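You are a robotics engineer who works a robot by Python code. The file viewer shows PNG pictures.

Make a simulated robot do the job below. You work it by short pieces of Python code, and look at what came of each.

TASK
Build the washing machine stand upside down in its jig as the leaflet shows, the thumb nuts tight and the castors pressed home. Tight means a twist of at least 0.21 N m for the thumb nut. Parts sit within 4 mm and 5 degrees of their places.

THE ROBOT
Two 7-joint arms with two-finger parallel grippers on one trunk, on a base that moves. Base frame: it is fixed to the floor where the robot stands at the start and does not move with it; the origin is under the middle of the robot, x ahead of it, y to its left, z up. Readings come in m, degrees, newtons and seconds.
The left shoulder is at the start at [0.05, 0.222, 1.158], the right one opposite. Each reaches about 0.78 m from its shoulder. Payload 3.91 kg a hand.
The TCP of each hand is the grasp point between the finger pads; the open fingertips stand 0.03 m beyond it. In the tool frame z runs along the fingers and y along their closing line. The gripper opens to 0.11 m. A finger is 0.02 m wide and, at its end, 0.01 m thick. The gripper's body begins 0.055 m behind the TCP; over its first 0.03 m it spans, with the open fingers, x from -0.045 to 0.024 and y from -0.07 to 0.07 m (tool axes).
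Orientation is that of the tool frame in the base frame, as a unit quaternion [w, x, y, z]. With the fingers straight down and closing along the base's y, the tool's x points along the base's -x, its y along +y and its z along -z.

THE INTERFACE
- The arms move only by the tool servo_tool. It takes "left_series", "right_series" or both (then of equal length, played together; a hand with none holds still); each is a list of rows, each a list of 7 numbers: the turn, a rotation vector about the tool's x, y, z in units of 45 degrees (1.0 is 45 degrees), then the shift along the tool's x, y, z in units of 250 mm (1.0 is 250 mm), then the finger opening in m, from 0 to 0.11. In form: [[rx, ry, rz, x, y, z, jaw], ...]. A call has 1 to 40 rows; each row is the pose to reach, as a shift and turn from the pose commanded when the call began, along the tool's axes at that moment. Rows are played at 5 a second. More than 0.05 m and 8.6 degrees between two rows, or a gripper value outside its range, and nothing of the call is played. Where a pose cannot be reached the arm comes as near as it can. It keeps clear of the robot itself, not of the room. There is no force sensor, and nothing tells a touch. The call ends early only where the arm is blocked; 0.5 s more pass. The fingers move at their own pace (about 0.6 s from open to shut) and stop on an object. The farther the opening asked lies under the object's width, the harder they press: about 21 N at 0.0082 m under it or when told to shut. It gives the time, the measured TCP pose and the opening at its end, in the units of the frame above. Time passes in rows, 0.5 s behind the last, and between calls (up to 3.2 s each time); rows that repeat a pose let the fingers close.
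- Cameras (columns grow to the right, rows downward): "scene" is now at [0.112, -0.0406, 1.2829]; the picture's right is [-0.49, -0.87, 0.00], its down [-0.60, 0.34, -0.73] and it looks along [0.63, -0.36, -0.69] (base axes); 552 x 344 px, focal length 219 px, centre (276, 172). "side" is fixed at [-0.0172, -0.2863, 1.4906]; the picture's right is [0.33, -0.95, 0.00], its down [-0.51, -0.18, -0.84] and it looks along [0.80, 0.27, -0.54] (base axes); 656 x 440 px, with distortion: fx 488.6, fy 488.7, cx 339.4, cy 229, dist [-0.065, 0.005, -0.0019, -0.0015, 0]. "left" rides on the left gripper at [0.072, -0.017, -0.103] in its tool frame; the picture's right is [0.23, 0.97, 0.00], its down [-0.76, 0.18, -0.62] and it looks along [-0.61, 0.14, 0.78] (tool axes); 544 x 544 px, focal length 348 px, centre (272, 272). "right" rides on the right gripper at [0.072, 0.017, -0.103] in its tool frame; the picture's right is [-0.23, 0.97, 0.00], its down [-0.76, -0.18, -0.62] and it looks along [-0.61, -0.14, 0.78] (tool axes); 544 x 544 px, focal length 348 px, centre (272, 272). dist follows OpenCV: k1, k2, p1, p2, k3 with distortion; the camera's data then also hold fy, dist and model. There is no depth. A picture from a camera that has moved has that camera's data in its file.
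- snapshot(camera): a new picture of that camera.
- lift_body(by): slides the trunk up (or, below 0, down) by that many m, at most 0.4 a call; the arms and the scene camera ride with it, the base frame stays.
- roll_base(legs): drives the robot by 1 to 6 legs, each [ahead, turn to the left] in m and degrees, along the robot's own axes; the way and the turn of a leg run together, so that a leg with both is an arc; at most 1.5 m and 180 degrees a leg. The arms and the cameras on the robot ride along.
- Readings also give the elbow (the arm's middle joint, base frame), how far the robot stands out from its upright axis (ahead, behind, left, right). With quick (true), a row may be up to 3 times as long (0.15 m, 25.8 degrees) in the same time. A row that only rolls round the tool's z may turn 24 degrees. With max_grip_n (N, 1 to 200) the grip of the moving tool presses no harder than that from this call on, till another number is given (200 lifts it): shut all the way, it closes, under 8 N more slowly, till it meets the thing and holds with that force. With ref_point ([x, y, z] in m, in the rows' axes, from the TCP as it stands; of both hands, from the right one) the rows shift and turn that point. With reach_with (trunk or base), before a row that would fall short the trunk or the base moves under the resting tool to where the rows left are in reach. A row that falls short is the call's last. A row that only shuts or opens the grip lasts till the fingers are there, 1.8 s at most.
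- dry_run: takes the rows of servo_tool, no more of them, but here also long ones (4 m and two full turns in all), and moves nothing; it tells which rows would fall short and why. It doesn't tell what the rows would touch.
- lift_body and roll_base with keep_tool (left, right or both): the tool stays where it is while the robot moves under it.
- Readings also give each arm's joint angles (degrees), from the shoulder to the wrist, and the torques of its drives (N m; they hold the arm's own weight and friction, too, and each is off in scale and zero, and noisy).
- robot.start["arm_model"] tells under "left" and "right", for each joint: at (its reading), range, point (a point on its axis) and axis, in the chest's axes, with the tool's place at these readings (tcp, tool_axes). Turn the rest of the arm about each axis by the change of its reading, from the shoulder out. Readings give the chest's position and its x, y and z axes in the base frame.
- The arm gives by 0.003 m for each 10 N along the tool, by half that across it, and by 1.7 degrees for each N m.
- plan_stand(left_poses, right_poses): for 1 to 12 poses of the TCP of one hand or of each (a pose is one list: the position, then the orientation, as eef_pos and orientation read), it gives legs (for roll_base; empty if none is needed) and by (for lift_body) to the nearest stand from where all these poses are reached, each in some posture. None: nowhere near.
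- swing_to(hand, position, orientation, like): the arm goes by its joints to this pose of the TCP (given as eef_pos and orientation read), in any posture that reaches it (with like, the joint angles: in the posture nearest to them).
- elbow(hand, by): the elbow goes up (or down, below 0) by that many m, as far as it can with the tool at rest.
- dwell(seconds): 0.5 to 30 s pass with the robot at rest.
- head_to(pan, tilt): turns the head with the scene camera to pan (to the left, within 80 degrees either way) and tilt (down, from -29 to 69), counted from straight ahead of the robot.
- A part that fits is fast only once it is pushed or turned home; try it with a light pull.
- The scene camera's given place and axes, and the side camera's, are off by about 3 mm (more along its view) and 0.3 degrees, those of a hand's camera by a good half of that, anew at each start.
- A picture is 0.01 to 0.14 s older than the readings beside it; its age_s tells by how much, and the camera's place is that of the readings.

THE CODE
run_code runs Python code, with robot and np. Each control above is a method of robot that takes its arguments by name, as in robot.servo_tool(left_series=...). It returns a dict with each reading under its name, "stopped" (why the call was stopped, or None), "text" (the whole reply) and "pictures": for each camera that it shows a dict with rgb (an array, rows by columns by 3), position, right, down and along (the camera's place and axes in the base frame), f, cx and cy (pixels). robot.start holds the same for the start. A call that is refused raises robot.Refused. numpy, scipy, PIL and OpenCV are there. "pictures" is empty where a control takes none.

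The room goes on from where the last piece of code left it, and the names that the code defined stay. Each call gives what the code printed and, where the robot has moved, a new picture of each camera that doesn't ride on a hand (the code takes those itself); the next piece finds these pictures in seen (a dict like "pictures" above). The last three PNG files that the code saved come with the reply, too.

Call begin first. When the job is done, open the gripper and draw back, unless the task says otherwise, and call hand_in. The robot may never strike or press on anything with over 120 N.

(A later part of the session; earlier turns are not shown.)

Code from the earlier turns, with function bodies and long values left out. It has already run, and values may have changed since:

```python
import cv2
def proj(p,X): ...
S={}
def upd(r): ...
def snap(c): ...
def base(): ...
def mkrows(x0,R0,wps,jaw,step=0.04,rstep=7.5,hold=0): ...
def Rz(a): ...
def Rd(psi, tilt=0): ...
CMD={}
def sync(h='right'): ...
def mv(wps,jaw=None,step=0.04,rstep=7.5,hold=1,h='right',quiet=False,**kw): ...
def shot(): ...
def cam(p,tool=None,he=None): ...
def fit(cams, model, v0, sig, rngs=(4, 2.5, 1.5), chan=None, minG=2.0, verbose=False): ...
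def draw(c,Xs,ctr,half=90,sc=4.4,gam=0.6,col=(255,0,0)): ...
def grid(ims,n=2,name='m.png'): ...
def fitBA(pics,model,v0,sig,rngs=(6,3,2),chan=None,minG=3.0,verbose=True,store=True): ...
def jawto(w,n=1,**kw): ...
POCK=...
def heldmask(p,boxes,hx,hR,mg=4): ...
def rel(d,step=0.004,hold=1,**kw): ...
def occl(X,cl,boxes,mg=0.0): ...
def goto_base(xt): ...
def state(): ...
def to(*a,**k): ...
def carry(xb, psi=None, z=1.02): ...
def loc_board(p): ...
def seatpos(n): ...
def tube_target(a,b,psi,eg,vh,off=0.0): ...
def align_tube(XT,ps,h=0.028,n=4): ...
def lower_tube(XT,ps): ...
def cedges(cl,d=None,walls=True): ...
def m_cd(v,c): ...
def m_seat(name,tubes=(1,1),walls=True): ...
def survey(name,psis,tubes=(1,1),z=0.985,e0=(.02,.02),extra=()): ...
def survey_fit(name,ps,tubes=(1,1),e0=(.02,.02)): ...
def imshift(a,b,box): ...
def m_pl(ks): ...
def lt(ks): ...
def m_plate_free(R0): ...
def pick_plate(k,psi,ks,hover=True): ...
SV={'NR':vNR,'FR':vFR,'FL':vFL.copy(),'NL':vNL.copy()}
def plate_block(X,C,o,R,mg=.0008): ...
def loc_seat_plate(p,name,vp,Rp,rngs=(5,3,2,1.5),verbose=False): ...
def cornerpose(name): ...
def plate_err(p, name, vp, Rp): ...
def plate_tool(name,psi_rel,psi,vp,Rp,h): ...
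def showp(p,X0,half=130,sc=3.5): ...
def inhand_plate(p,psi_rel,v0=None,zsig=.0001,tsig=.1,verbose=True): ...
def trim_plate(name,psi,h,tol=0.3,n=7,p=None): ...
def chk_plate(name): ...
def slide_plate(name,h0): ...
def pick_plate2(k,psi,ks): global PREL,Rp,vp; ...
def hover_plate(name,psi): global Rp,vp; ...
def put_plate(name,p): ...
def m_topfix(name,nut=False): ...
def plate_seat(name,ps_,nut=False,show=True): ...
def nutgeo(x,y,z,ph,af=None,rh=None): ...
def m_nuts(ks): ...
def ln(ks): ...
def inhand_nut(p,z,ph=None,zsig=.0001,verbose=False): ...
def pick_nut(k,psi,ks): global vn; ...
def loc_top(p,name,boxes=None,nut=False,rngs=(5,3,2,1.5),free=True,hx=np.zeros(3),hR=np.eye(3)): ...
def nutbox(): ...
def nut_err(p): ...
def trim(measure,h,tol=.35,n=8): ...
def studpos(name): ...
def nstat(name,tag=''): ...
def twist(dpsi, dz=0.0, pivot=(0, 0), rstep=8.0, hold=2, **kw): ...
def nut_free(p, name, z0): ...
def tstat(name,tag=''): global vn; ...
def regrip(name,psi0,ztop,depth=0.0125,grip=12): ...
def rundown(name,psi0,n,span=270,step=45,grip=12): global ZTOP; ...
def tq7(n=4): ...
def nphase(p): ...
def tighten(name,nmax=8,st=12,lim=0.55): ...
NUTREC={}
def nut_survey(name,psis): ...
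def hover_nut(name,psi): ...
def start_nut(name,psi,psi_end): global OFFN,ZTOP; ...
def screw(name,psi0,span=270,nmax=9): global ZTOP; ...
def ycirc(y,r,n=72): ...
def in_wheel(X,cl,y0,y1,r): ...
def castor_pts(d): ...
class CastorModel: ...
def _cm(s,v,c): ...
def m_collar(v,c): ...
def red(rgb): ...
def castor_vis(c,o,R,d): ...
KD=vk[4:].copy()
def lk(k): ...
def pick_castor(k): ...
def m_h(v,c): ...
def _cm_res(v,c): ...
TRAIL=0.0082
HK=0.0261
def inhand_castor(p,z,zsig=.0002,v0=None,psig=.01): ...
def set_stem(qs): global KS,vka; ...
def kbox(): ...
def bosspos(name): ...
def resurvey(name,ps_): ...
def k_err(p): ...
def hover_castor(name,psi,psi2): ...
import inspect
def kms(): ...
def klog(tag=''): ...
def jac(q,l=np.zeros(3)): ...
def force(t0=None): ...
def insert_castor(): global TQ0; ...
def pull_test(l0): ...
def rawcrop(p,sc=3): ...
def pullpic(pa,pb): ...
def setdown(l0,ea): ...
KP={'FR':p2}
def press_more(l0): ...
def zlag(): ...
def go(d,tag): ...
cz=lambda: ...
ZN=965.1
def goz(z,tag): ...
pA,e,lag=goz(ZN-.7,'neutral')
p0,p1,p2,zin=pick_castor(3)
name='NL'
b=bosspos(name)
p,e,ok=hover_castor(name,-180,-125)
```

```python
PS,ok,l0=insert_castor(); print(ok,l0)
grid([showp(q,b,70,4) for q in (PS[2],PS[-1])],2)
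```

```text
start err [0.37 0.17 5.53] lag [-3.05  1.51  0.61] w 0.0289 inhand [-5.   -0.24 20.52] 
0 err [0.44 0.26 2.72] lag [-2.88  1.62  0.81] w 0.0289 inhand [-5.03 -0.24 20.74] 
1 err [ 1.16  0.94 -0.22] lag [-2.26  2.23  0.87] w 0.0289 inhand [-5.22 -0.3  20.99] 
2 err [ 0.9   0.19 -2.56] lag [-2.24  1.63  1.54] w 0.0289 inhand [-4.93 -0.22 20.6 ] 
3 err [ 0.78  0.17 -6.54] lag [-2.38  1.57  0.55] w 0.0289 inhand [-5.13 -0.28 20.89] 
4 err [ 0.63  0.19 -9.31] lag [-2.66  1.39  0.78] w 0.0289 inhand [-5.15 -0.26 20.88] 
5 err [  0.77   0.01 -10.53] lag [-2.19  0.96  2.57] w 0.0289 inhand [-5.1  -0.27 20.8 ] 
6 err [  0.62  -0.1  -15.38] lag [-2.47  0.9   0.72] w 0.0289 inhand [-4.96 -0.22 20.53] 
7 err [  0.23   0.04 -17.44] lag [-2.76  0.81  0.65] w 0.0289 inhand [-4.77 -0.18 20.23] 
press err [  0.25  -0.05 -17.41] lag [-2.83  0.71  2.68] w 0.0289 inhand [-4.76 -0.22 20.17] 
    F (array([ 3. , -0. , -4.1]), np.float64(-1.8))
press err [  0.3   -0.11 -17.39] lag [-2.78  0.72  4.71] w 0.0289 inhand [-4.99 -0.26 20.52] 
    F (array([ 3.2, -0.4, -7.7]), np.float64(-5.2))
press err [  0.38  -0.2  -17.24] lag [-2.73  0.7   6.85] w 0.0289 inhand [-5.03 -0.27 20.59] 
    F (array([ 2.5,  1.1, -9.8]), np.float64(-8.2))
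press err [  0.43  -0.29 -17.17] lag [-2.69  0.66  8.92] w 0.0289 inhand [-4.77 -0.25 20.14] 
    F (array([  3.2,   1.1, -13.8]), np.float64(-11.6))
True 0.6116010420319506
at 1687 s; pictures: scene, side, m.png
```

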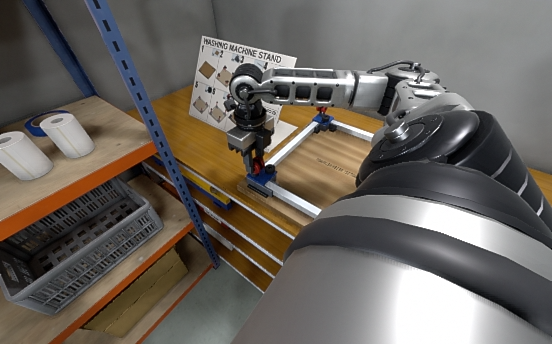

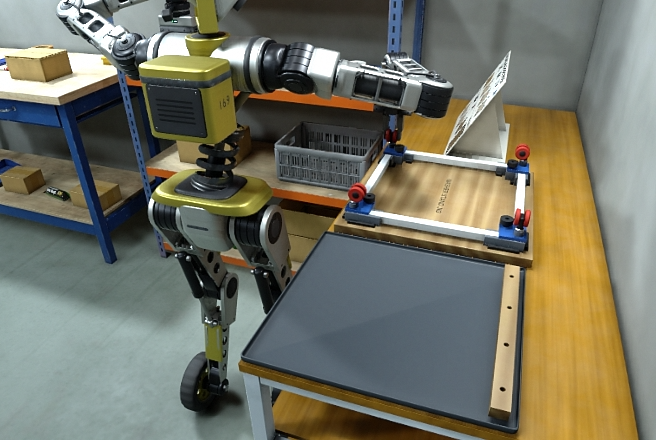

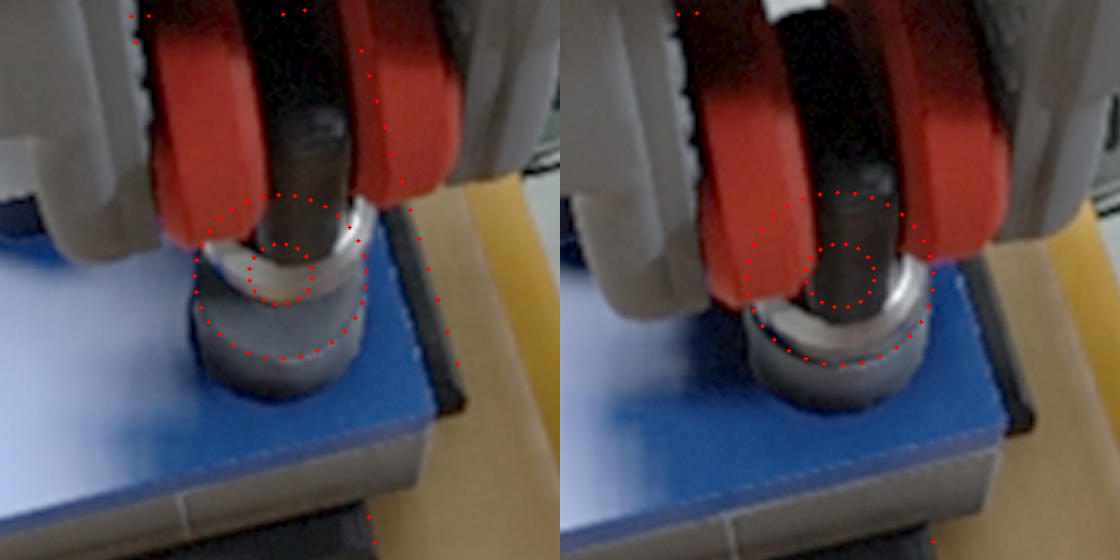

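```python
ZN=cz()+8.92-0.7
goz(ZN-10.5,'press'); goz(ZN-13,'press'); goz(ZN,'neutral'); p,e,lag=goz(ZN+1.8,'pull'); assert lag<0.0 and e[2]<-16.5
goz(ZN-4,'press'); pA,e,lag=goz(ZN-.7,'neutral')
jawto(0.042,2); rel([0,0,.05],step=.015,hold=2); KP['NL']=shot(); sync()
grid([showp(pA,b,70,4)[:,:],cv2.resize(KP['NL']['rgb'],(560,560))],2); print(CMD['right'][0])
```

```text
press    z -17.32 lag 11.04 xy [ 0.5  -0.38] F -17.4
press    z -17.55 lag 13.31 xy [ 0.84 -0.34] F -22.1
neutral  z -17.56 lag 0.30 xy [ 0.81 -0.25] F 2.4
pull     z -17.66 lag -1.60 xy [ 0.7  -0.28] F 5.8
press    z -17.51 lag 4.34 xy [ 0.86 -0.26] F -3.6
neutral  z -17.53 lag 1.03 xy [ 0.86 -0.36] F -0.2
[1.3258 0.0098 1.0157]
at 1696 s; pictures: scene, side, m.png
```

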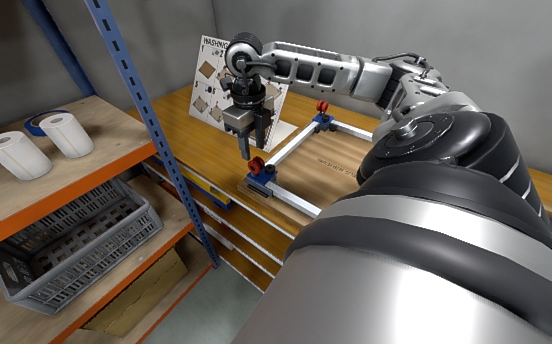

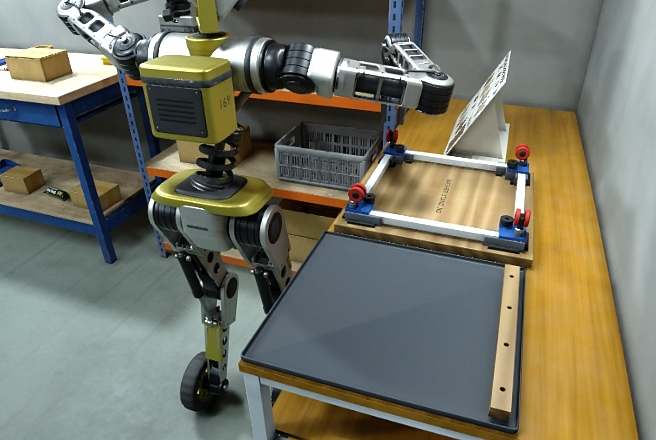

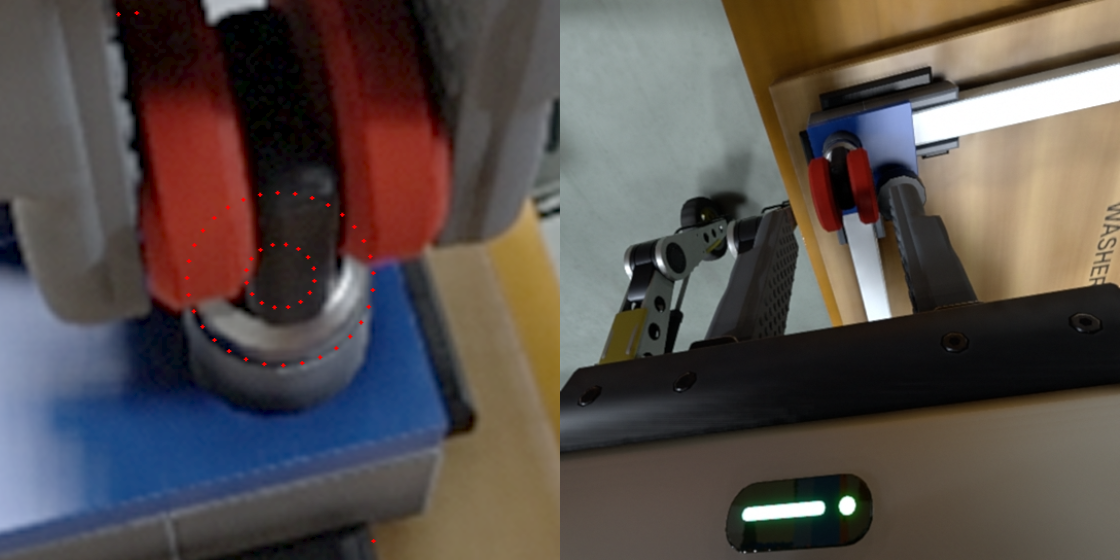

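```python
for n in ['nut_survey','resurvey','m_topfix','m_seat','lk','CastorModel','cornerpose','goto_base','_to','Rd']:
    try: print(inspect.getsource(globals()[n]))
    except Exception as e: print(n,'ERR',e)
print(NUTREC); print({k:(np.array(v)).round(4) for k,v in SV.items()})
```

```text
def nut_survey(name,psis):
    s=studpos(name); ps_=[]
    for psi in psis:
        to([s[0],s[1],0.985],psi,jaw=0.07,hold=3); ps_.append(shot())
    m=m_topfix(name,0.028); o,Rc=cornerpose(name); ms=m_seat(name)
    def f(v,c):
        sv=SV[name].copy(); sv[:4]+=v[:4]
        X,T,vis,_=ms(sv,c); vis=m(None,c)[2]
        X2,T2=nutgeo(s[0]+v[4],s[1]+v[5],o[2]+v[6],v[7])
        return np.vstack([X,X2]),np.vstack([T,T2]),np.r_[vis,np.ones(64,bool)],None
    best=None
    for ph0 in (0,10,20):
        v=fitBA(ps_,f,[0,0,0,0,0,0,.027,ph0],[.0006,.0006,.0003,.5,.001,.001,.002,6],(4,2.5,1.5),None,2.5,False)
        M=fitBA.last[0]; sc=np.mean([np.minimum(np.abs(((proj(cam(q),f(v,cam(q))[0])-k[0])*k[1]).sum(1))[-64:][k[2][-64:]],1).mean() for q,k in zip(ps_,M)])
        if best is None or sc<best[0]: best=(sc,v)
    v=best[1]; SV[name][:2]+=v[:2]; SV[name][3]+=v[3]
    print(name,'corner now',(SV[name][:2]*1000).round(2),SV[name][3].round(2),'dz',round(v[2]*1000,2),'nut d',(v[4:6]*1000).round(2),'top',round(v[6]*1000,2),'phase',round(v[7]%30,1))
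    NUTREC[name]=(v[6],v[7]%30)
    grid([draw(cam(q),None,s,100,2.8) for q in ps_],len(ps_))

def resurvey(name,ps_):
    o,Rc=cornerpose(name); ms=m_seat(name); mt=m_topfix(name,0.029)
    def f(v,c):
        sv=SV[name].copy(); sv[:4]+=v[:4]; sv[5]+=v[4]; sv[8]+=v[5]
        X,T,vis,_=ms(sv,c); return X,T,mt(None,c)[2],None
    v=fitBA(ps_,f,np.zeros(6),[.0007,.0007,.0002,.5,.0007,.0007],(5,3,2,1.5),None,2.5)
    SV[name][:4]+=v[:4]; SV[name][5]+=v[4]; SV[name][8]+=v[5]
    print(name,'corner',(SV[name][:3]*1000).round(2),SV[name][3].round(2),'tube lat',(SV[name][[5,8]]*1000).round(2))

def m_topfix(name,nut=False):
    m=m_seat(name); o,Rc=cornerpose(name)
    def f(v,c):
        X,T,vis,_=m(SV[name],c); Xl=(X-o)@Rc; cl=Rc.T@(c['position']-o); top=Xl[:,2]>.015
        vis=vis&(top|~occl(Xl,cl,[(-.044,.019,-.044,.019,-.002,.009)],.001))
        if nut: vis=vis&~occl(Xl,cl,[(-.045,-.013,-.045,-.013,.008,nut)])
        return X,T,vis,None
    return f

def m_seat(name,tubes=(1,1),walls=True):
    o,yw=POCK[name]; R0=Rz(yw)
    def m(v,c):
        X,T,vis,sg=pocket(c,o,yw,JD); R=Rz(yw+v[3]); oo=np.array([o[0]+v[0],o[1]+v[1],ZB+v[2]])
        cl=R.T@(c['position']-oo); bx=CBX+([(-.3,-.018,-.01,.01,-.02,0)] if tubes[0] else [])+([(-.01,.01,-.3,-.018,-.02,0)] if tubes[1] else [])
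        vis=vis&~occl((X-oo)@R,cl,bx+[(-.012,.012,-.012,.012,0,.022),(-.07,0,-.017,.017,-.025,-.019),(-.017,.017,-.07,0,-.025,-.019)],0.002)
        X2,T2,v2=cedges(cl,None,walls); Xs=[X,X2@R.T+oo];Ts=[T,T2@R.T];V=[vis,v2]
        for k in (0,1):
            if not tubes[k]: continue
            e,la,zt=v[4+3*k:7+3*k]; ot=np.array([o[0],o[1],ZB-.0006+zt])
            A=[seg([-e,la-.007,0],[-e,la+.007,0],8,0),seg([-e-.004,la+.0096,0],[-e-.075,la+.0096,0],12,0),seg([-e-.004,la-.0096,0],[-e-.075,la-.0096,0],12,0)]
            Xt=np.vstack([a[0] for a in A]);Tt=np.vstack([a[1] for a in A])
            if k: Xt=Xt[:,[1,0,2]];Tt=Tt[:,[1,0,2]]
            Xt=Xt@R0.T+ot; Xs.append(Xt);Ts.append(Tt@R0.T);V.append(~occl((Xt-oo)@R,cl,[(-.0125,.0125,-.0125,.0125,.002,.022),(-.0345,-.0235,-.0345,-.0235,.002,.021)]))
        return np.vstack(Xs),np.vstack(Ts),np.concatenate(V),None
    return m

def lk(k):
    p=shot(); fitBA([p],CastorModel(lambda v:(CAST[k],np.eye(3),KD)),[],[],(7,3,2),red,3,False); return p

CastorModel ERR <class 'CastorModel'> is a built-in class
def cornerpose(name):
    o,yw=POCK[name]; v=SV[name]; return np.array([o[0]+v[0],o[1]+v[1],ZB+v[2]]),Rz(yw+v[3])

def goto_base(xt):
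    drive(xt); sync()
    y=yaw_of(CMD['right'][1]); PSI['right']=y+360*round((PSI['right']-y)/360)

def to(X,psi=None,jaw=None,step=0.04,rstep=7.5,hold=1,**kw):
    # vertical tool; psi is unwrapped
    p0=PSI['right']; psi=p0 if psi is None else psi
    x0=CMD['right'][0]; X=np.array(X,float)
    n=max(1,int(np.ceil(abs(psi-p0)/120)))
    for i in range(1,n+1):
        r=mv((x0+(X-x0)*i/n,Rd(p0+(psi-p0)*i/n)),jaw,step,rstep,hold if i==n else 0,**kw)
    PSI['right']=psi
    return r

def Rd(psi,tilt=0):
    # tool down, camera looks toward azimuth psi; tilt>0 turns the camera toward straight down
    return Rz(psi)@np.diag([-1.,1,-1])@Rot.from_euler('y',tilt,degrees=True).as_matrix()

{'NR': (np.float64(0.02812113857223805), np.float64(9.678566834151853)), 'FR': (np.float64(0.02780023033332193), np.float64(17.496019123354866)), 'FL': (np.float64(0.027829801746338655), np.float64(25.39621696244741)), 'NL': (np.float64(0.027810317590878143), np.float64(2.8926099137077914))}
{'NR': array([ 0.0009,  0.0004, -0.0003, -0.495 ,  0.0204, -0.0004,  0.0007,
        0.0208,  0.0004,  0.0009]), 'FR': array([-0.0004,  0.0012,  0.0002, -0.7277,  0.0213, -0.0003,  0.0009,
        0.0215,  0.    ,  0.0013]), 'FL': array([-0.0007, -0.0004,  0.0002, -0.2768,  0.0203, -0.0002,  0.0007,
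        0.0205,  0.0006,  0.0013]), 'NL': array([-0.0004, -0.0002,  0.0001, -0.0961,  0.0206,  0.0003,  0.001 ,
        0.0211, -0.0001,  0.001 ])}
at 1696 s; pictures: none, as the robot has not moved
```

```python
FIN={}
def final_survey(name,psis,z=1.015):
    s=studpos(name); o,Rc=cornerpose(name); ms=m_seat(name); m=m_topfix(name,0.028); ps_=[]
    mid=(s+bosspos(name))/2
    for psi in psis:
        to([mid[0],mid[1],z],psi,jaw=0.075,hold=3); ps_.append(shot())
    kb=[(-.0275,.011,-.0158,.0158,.0212,.0665)]
    def f(v,c):
        sv=SV[name].copy(); sv[:4]+=v[:4]
        X,T,vis,_=ms(sv,c); vis=m(None,c)[2]
        X2,T2=nutgeo(s[0]+v[4],s[1]+v[5],o[2]+v[6],v[7])
        vis=vis&(((X-o)@Rc)[:,2]<.015)
        X=np.vstack([X,X2]); vis=np.r_[vis,np.ones(64,bool)]
        vis=vis&~occl((X-o)@Rc,Rc.T@(c['position']-o),kb,.001)
        return X,np.vstack([T,T2]),vis,None
    v=fitBA(ps_,f,[0,0,0,0,0,0,NUTREC[name][0],NUTREC[name][1]],[.0008,.0008,.0006,.5,.001,.001,.002,6],(4,2.5,1.5),None,2.5,False)
    sv=SV[name].copy(); sv[:4]+=v[:4]
    print(name,'corner xyz',(sv[:3]*1000).round(2),'yaw',sv[3].round(2),'nut d',(v[4:6]*1000).round(2),'top',round(v[6]*1000,2),'phase',round(v[7]%30,1),'(was',round(NUTREC[name][0]*1000,2),round(NUTREC[name][1],1),')',fitBA.last[1:])
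    yw=POCK[name][1]; oo=o+v[:3]
    mk=CastorModel(lambda w:(oo+Rz(yw+w[3])@[-TRAIL,0,0]+[w[0],w[1],.0212+HK+w[2]],Rz(yw+w[3]),KD))
    cs=[]
    for q in ps_:
        c=dict(cam(q)); c['mask']=heldmask(q,[],np.zeros(3),np.eye(3),3); cs.append(c)
    w=fit(cs,mk,[0,0,0,0],[.002,.002,.003,5],(5,3,2),red,3)
    print('   castor off (mm)',(w[:3]*1000).round(2),'yaw off',w[3].round(2))
    FIN[name]=(sv,v,w,ps_)
    out=[]
    for q,c in zip(ps_,cs):
        r1=f(v,c); r2=mk(w,c); out.append(draw(c,np.vstack([r1[0][r1[2]],r2[0][r2[2]]]),mid+[0,0,.01],100,2.6))
    return out
o1=final_survey('NL',(-180,-125,-70))
rel([0,0,.035],step=.03,hold=0); to([1.24,-0.02,1.05],-135,hold=0); to([1.20,-0.20,1.05],-135,hold=0); to([1.20,-0.20,1.05],-270,hold=0); goto_base(1.0); print(CMD['right'][0])
grid(o1,3)
```

```text
NL corner xyz [-0.22 -0.28 -0.37] yaw -0.12 nut d [ 0.07 -0.35] top 27.41 phase 1.5 (was 27.81 2.9 ) (np.int64(357), np.float64(0.1733919443879014))
   castor off (mm) [ 0.56 -0.15  0.14] yaw off 0.29
base [0.9973 0.3757 1.4   ]
[ 1.2558 -0.2004  1.0495]
at 1711 s; pictures: scene, side, m.png
```

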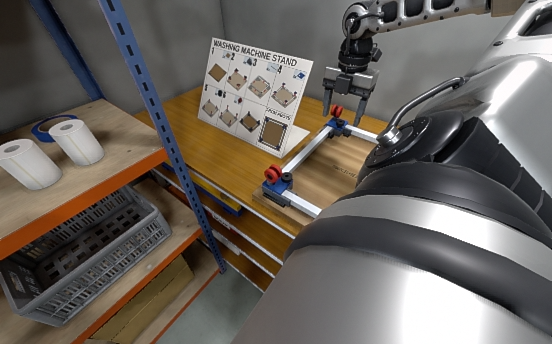

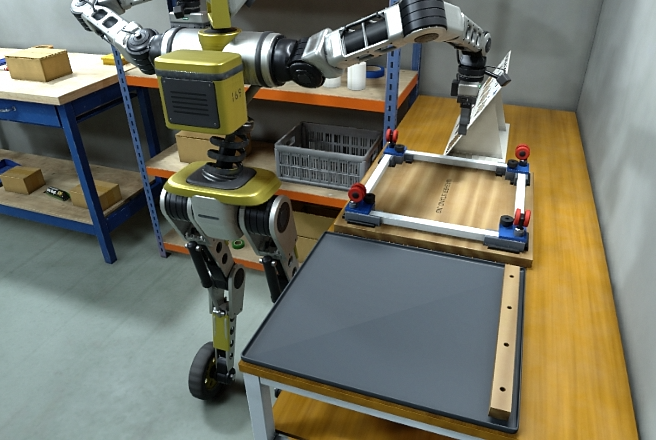

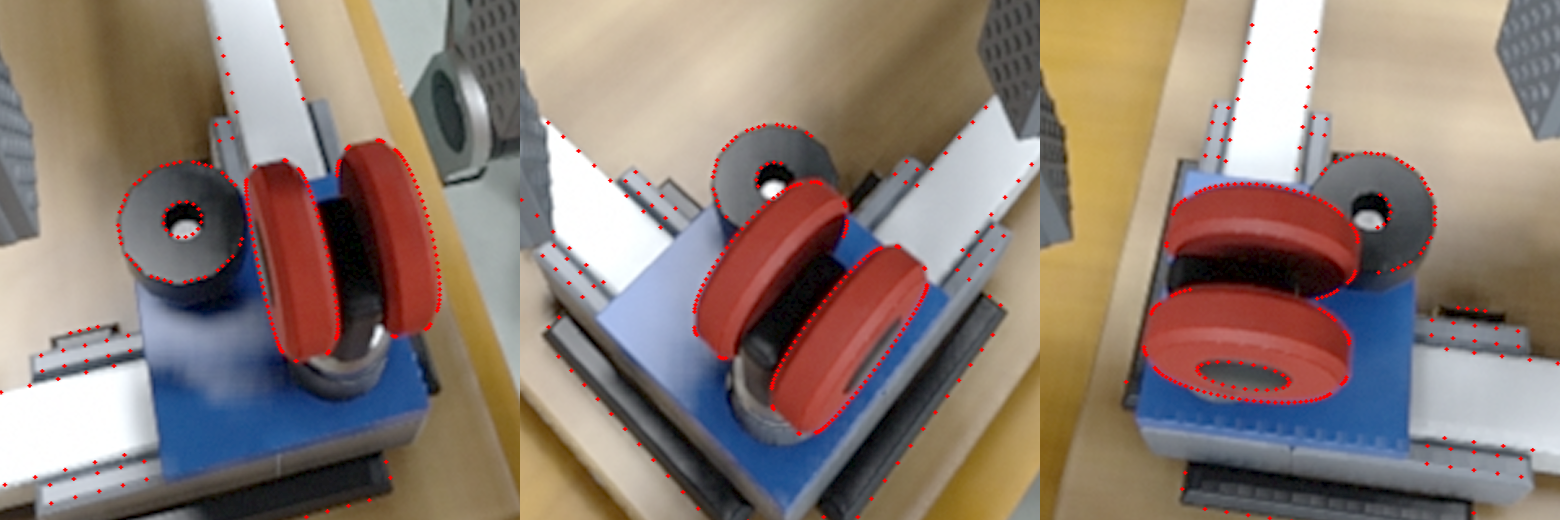

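```python
to([1.24,-0.345,1.05],-270,hold=0); to([1.31,-0.355,1.04],-270,hold=0)
o2=final_survey('FL',(-270,-315,-360))
rel([0,0,.035],step=.03,hold=0); to([1.24,-0.345,1.05],-315,hold=0); to([1.20,-0.20,1.05],-315,hold=0); goto_base(0.76); print(CMD['right'][0])
to([0.965,-0.355,1.05],-315,hold=0)
o3=final_survey('FR',(-360,-300,-240))
grid(o2+o3,3)
```

```text
FL corner xyz [-0.56 -0.29  0.1 ] yaw -0.06 nut d [-0.29 -0.22] top 28.49 phase 26.6 (was 27.83 25.4 ) (np.int64(402), np.float64(0.17726699890902295))
   castor off (mm) [-0.34 -0.62  0.29] yaw off 0.53
base [0.7632 0.3738 1.1   ]
[ 0.9562 -0.2047  1.0515]
  err [ 3.7 -1.7  0.6] [ 0.11  0.11 -0.11]
FR corner xyz [-0.1   1.   -0.22] yaw -0.34 nut d [0.14 0.05] top 27.48 phase 20.3 (was 27.8 17.5 ) (np.int64(364), np.float64(0.22570018319041474))
   castor off (mm) [-0.5   0.    0.29] yaw off 0.19
at 1732 s; pictures: scene, side, m.png
```

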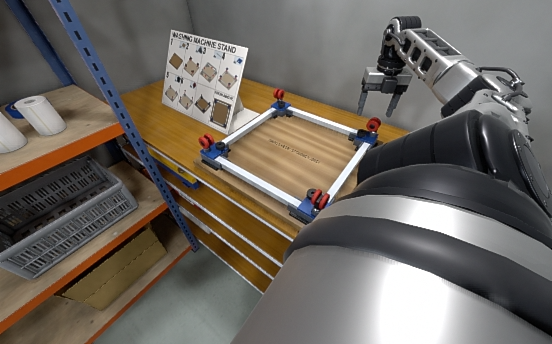

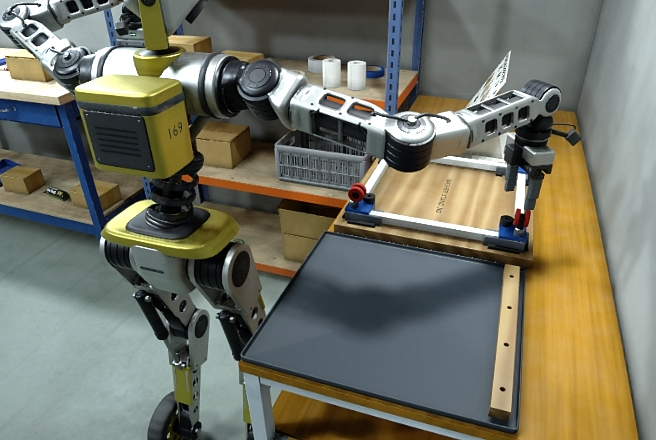

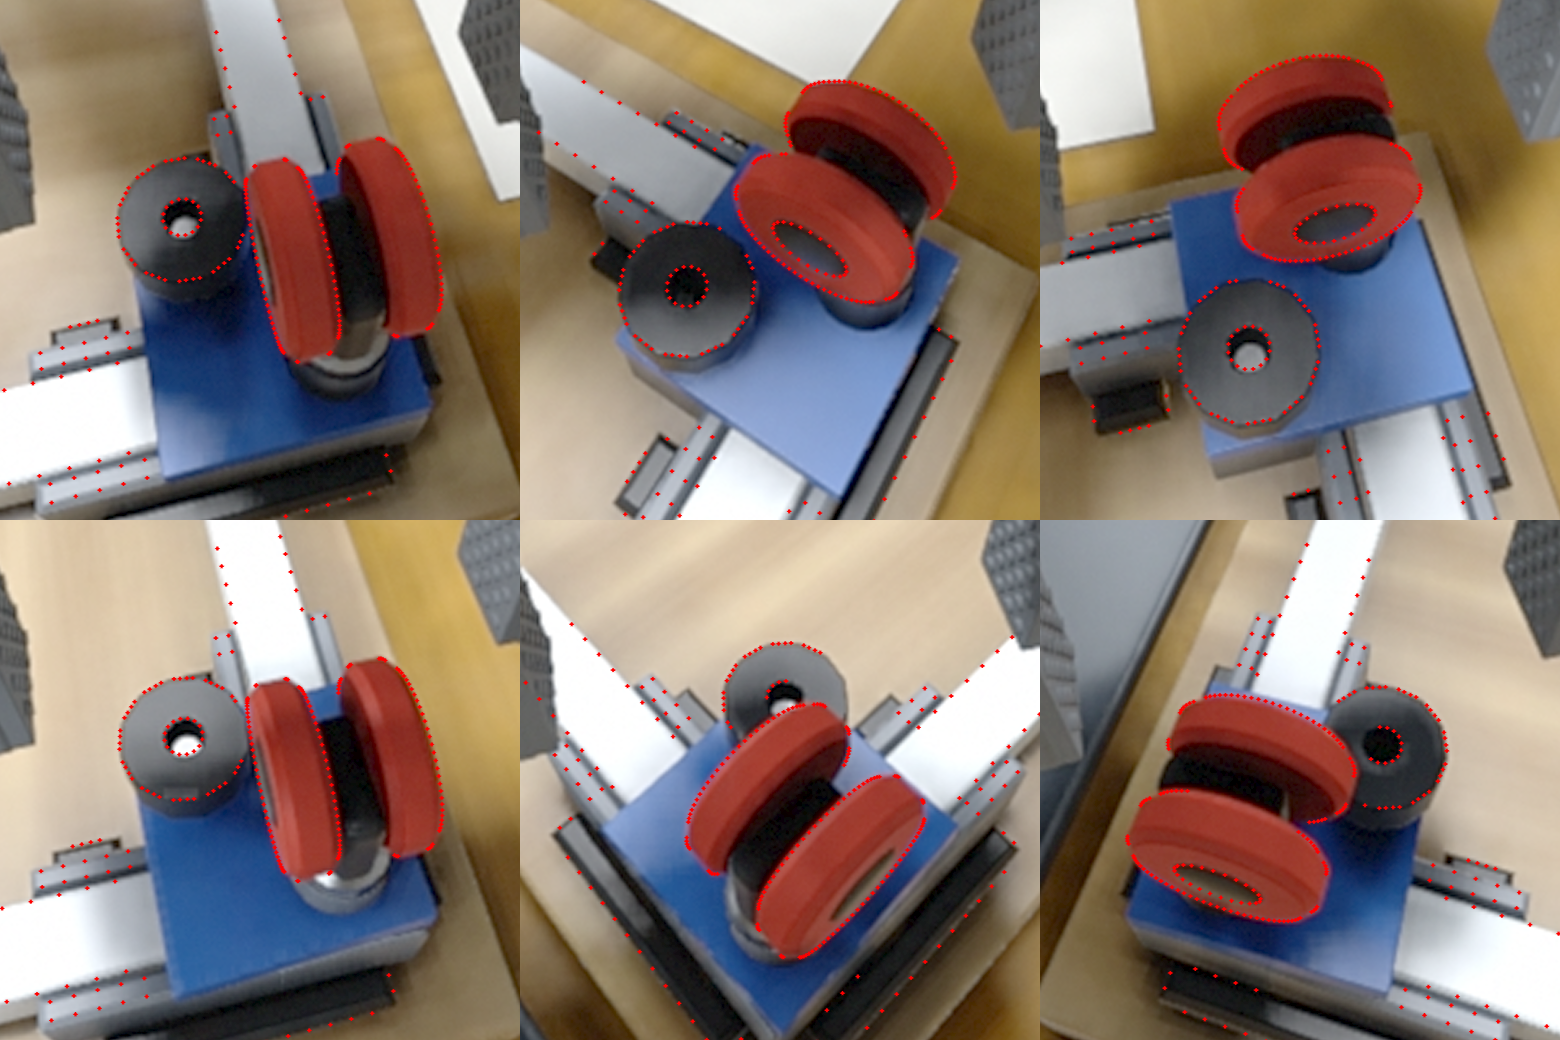

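```python
rel([0,0,.035],step=.03,hold=0); to([0.96,-0.20,1.05],-150,hold=0); goto_base(0.60); print(CMD['right'][0])
to([0.96,-0.01,1.05],-120,hold=0); state()
o4=final_survey('NR',(-150,-90,-10)); state()
rel([0,0,.035],step=.03,hold=1)
grid(o4,3)
```

```text
base [0.595  0.3665 1.1   ]
[ 0.8002 -0.204   1.0508]
  err [-3.3  2.2 -1.5] [-0.27  0.24  0.16]
q [-52.1, 96.2, 54.8, 116.8, -85.6, 90.9, -27.2] elbow [ 0.71 -0.15  1.24]
NR corner xyz [ 0.94 -0.06 -0.6 ] yaw -0.41 nut d [ 0.24 -0.49] top 27.88 phase 11.3 (was 28.12 9.7 ) (np.int64(385), np.float64(0.19727929541386457))
   castor off (mm) [0.12 0.44 0.35] yaw off -0.25
q [-47.3, 99.0, 41.9, 116.3, -87.0, 82.3, -136.5] elbow [ 0.71 -0.14  1.24]
at 1748 s; pictures: scene, side, m.png
```

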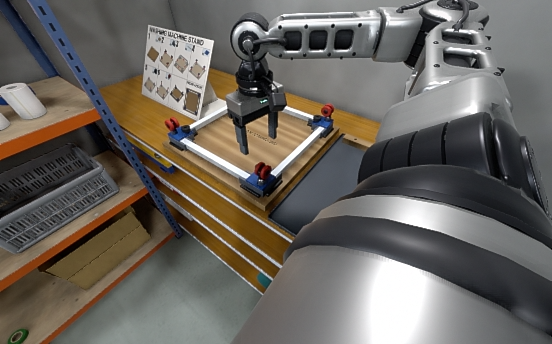

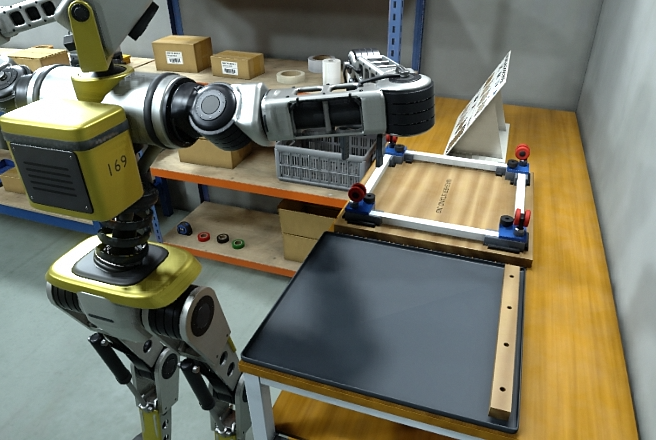

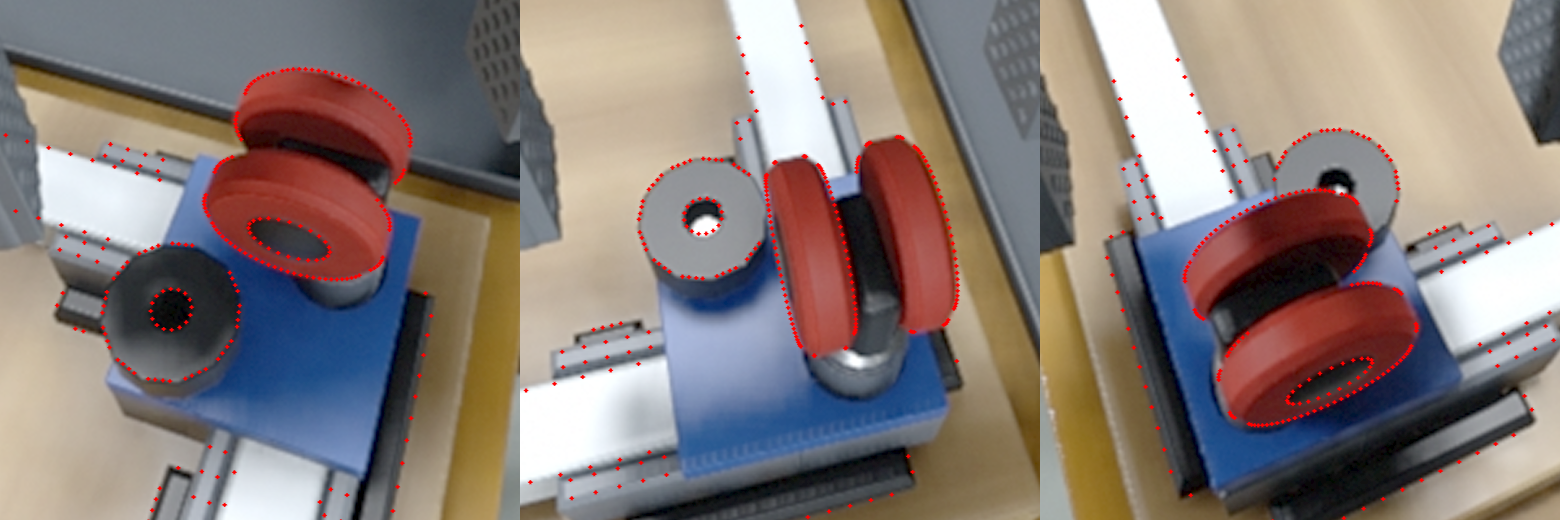

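```python
to([1.06,-0.06,1.06],-200,jaw=0.10,hold=1); state()
Rt=Rd(-200,-35); XT=np.array([1.055,-0.045,0.975])
rows=mkrows(CMD['right'][0],CMD['right'][1],[(XT+[0,0,.07],Rt),(XT,Rt)],0.10,.03,7.5,1)
print(robot.dry_run(right_series=rows)['text'])
print('cam',XT+Rt@[0.072,0.017,-0.103],'tip',XT+Rt@[0,0,.033],'wrist',XT+Rt@[0,0,-.25])
```

```text
q [-49.3, 116.5, 39.8, 86.3, -72.0, 79.1, 34.8] elbow [ 0.78 -0.11  1.3 ]
right hand would fall short: row 6, 7, 8, 9 (row 6: joint 1, 2 at its end (1 is at the shoulder); short by 0.013 m and 0.0 degrees; another posture of the arm reaches the last pose; with reach_with the robot looks for a place from which the rows are in reach)
cam [ 1.1601 -0.1014  1.0181] tip [ 1.0372 -0.0385  0.948 ] wrist [ 1.1897 -0.094   1.1798]
at 1754 s; pictures: scene, side
```

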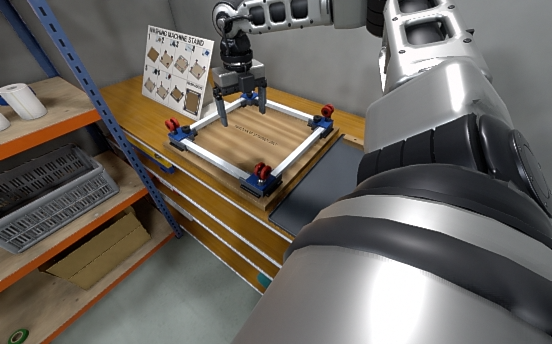

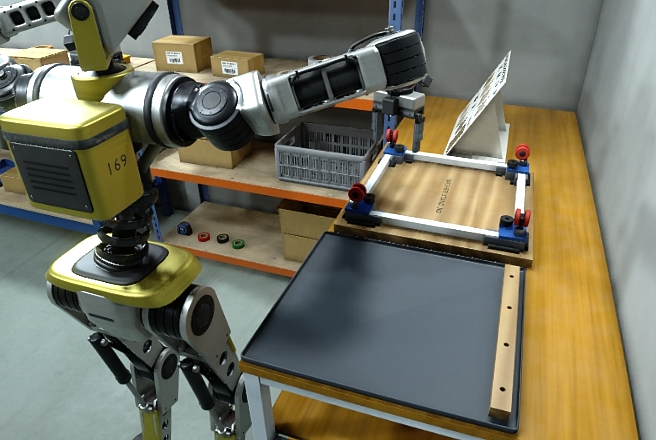

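```python
to([1.02,-0.22,1.06],-110,jaw=0.10,hold=1); state()
Rt=Rd(-110,-35); XT=np.array([1.005,-0.255,0.975])
rows=mkrows(CMD['right'][0],CMD['right'][1],[(XT+[0,0,.07],Rt),(XT,Rt)],0.10,.03,7.5,1)
t=robot.dry_run(right_series=rows)['text']; print(t)
print('cam',XT+Rt@[0.072,0.017,-0.103],'tip',XT+Rt@[0,0,.033],'wrist',XT+Rt@[0,0,-.25])
```

```text
q [-52.1, 105.6, 44.7, 64.5, -77.9, 86.5, -82.9] elbow [ 0.74 -0.14  1.26]
every row is in reach
cam [ 1.0614 -0.1499  1.0181] tip [ 0.9985 -0.2728  0.948 ] wrist [ 1.054  -0.1203  1.1798]
at 1757 s; pictures: scene, side
```

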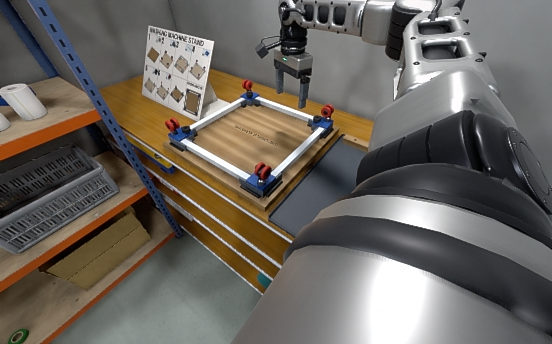

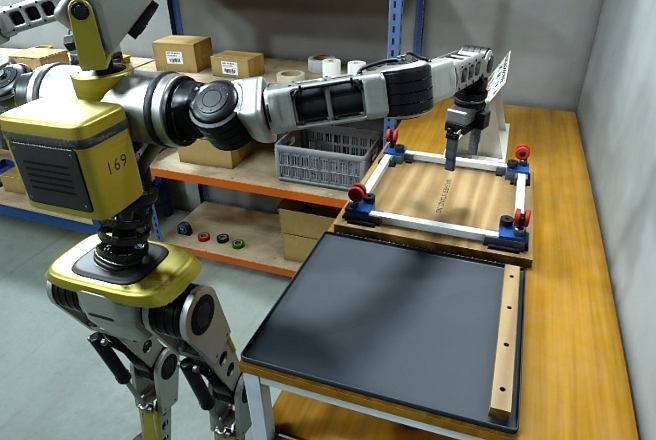

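```python
mv([(XT+[0,0,.07],Rt),(XT,Rt)],step=.03,hold=3); state(); pl=shot()
mv([(XT+[0,0,.07],Rt),(np.array([1.02,-0.22,1.07]),Rd(-110))],step=.03,hold=1)
b=bosspos('FR'); u=proj(cam(pl),np.array([b+[0.01,0.01,0]]))[0].astype(int); print(u)
im=pl['rgb'][::-1,::-1]; u=543-u
cr=im[max(0,u[1]-75):u[1]+75,max(0,u[0]-100):u[0]+100]
from PIL import Image
Image.fromarray(cv2.resize(np.ascontiguousarray(cr),None,fx=6,fy=6,interpolation=cv2.INTER_CUBIC)).save('low.png')
```

```text
q [-58.8, 117.6, 22.0, 72.8, -96.7, 72.4, -60.2] elbow [ 0.79 -0.11  1.27]
[283 234]
at 1761 s; pictures: scene, side, low.png
```

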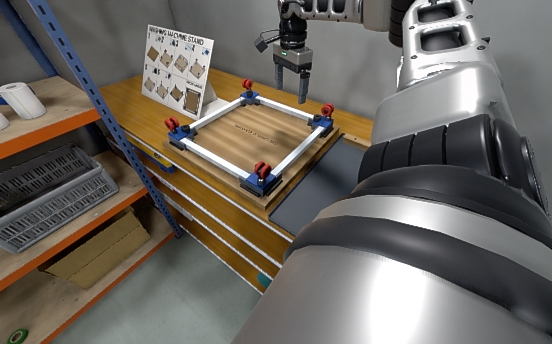

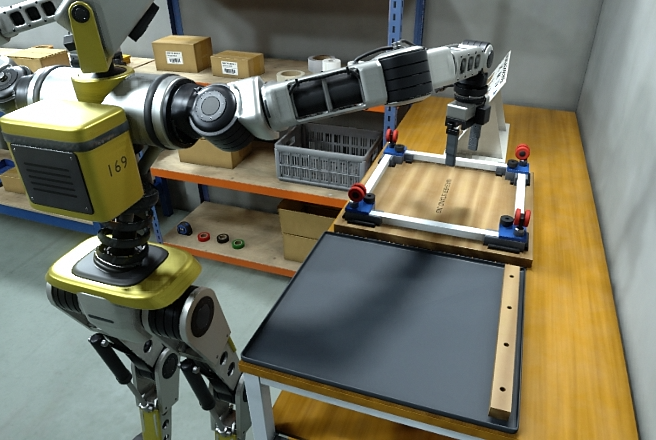

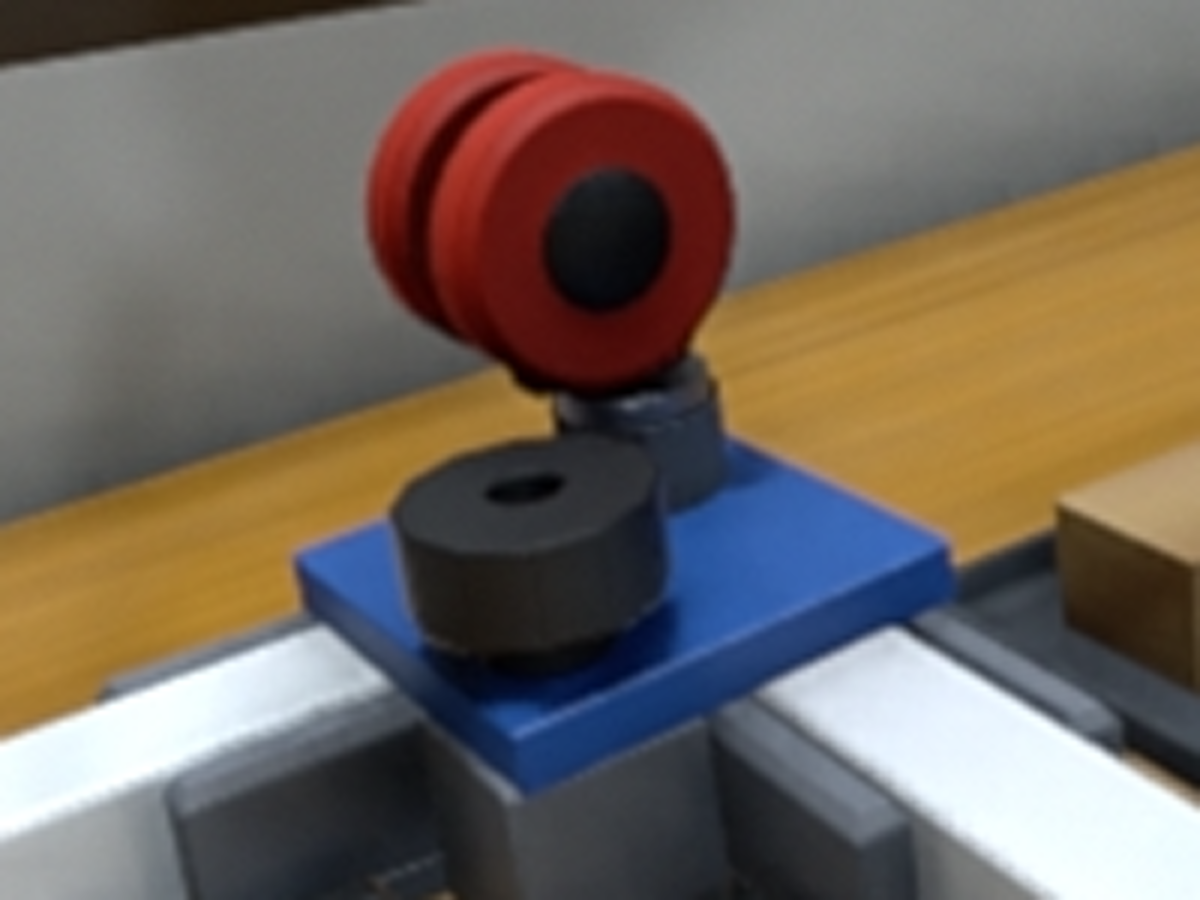

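```python
to([1.02,-0.12,1.16],-60,jaw=0.10,hold=0); to([1.02,-0.12,1.20],-10,hold=2); state(); pv=shot()
to([0.74,-0.16,1.16],-60,jaw=0.10,hold=2); state()
upd(robot.dwell(seconds=2))
Image.fromarray(cv2.resize(np.ascontiguousarray(pv['rgb'][::-1,::-1]),None,fx=2.4,fy=2.4,interpolation=cv2.INTER_CUBIC)).save('top.png')
s0=robot.start['pictures']['side']['rgb'] if 'side' in robot.start.get('pictures',{}) else None
s1=snap('side')['rgb']
if s0 is not None:
    D=np.clip(np.abs(s0.astype(int)-s1.astype(int))*3,0,255).astype(np.uint8)
    Image.fromarray(np.vstack([np.hstack([s0,s1]),np.hstack([D,D*0])])).save('cmp.png')
print(S['right_width'],S['left_width'],base())
```

```text
q [-30.3, 113.8, 41.6, 76.8, -71.8, 102.9, -165.9] elbow [ 0.74 -0.12  1.32]
q [65.0, 139.0, -57.4, 116.1, -66.7, 95.1, -135.4] elbow [ 0.47 -0.07  1.31]
0.1003 0.11 [0.5998 0.3666 1.1   ]
at 1771 s; pictures: scene, side, top.png, cmp.png
```

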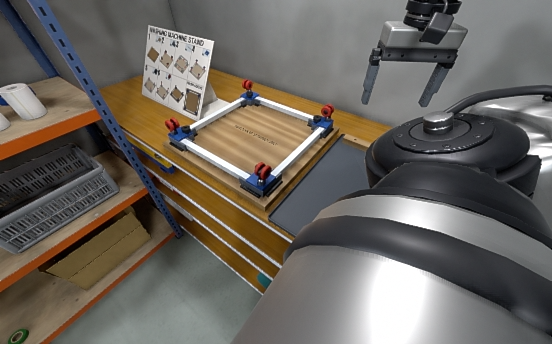

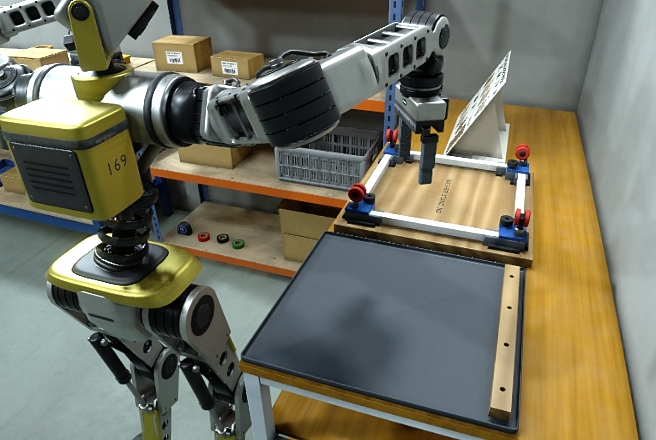

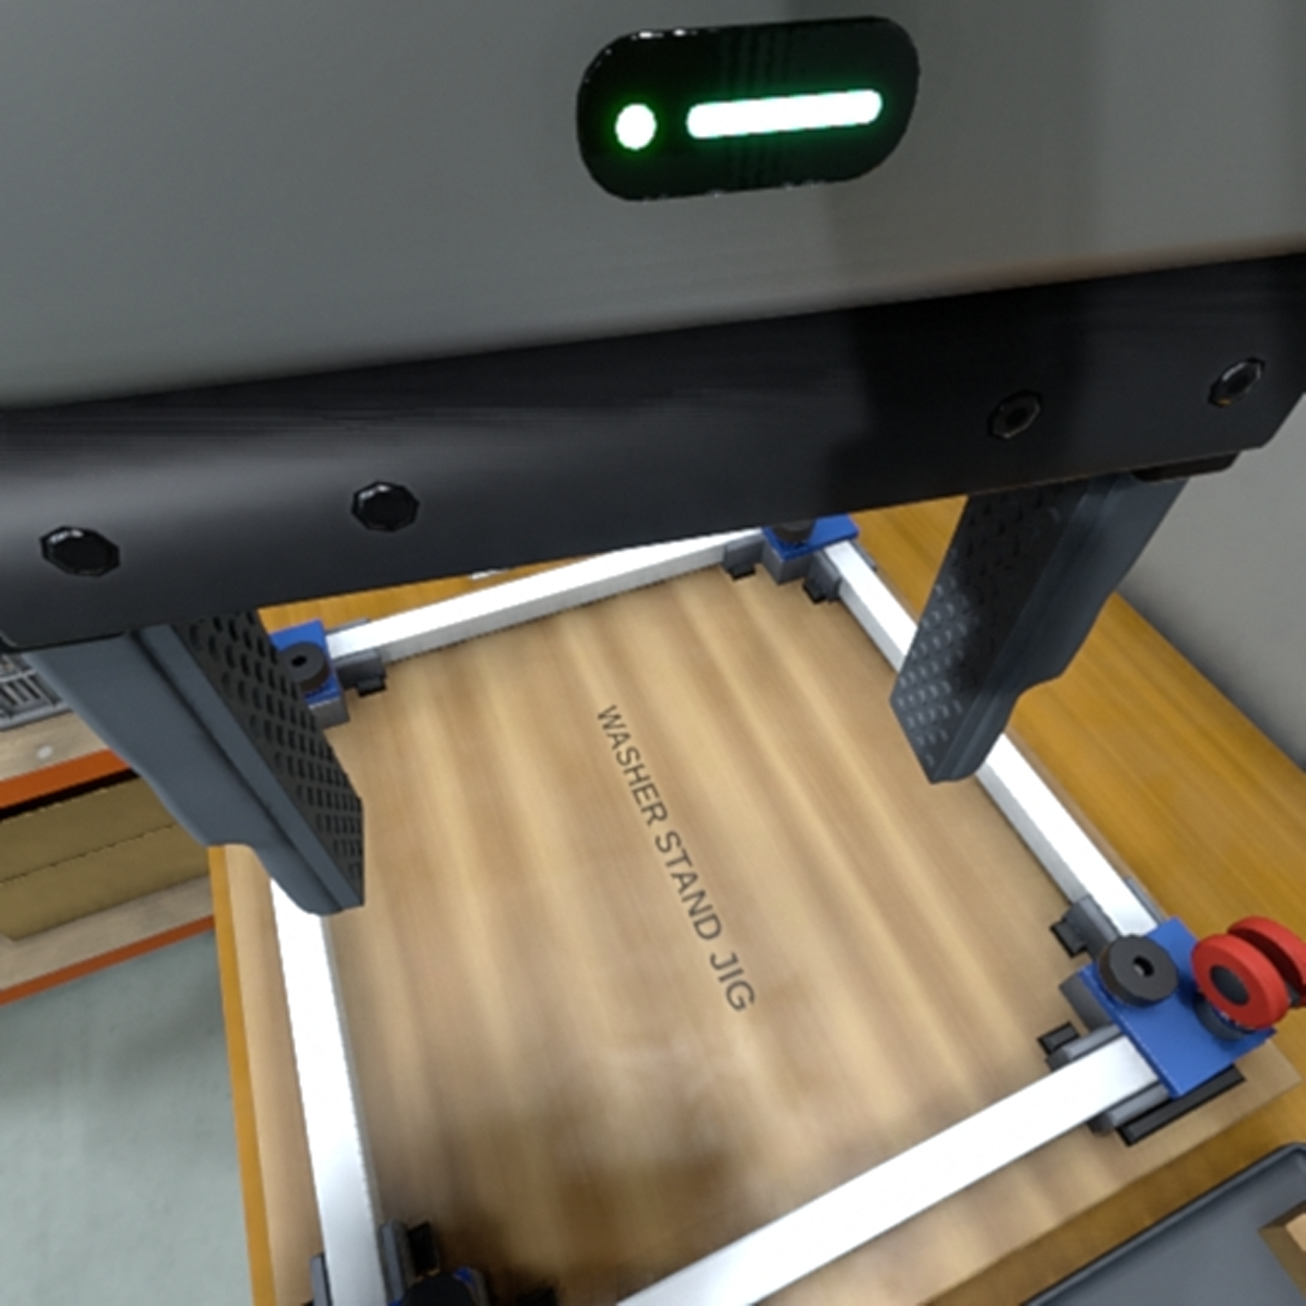

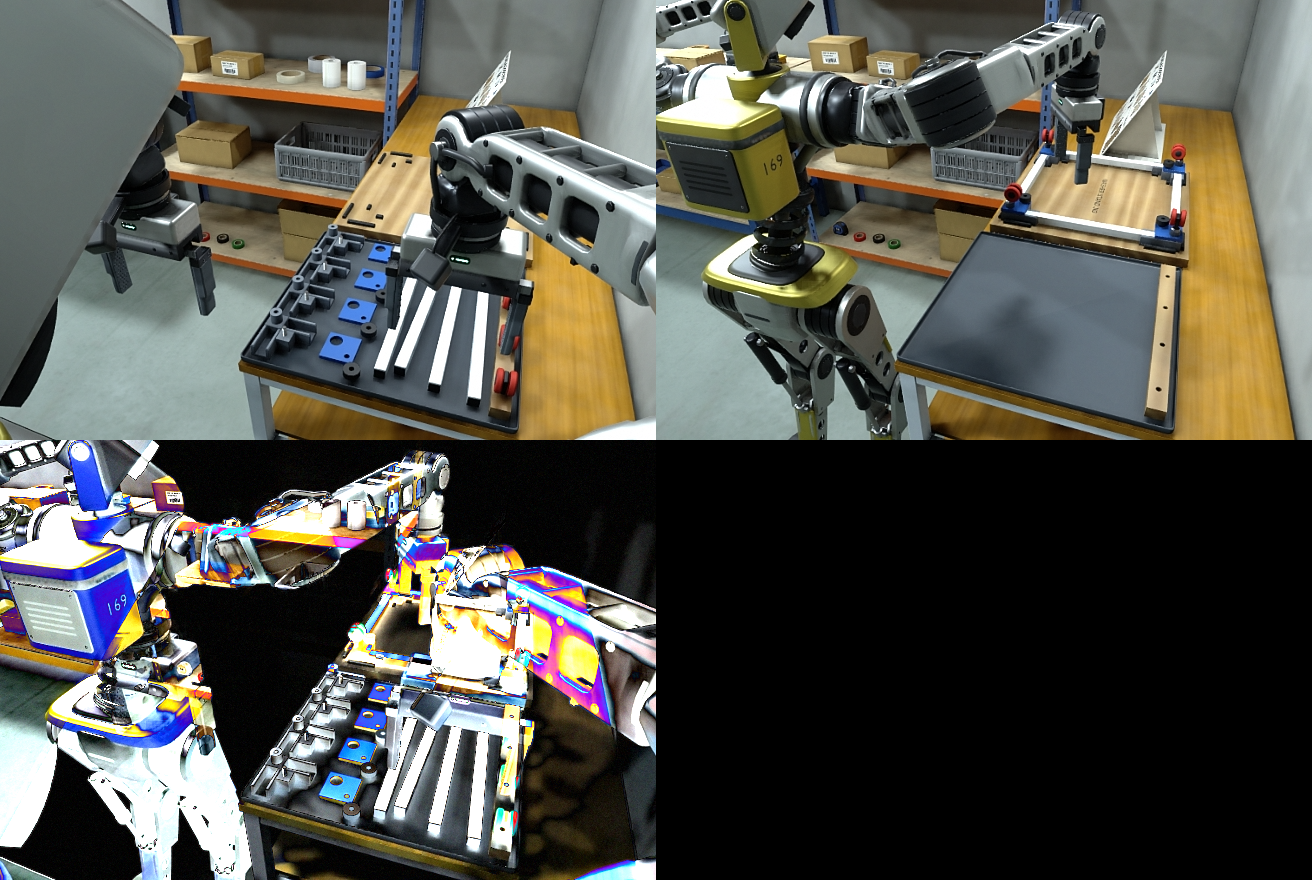

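Request:
hand_in()

```text
Handed in.
```

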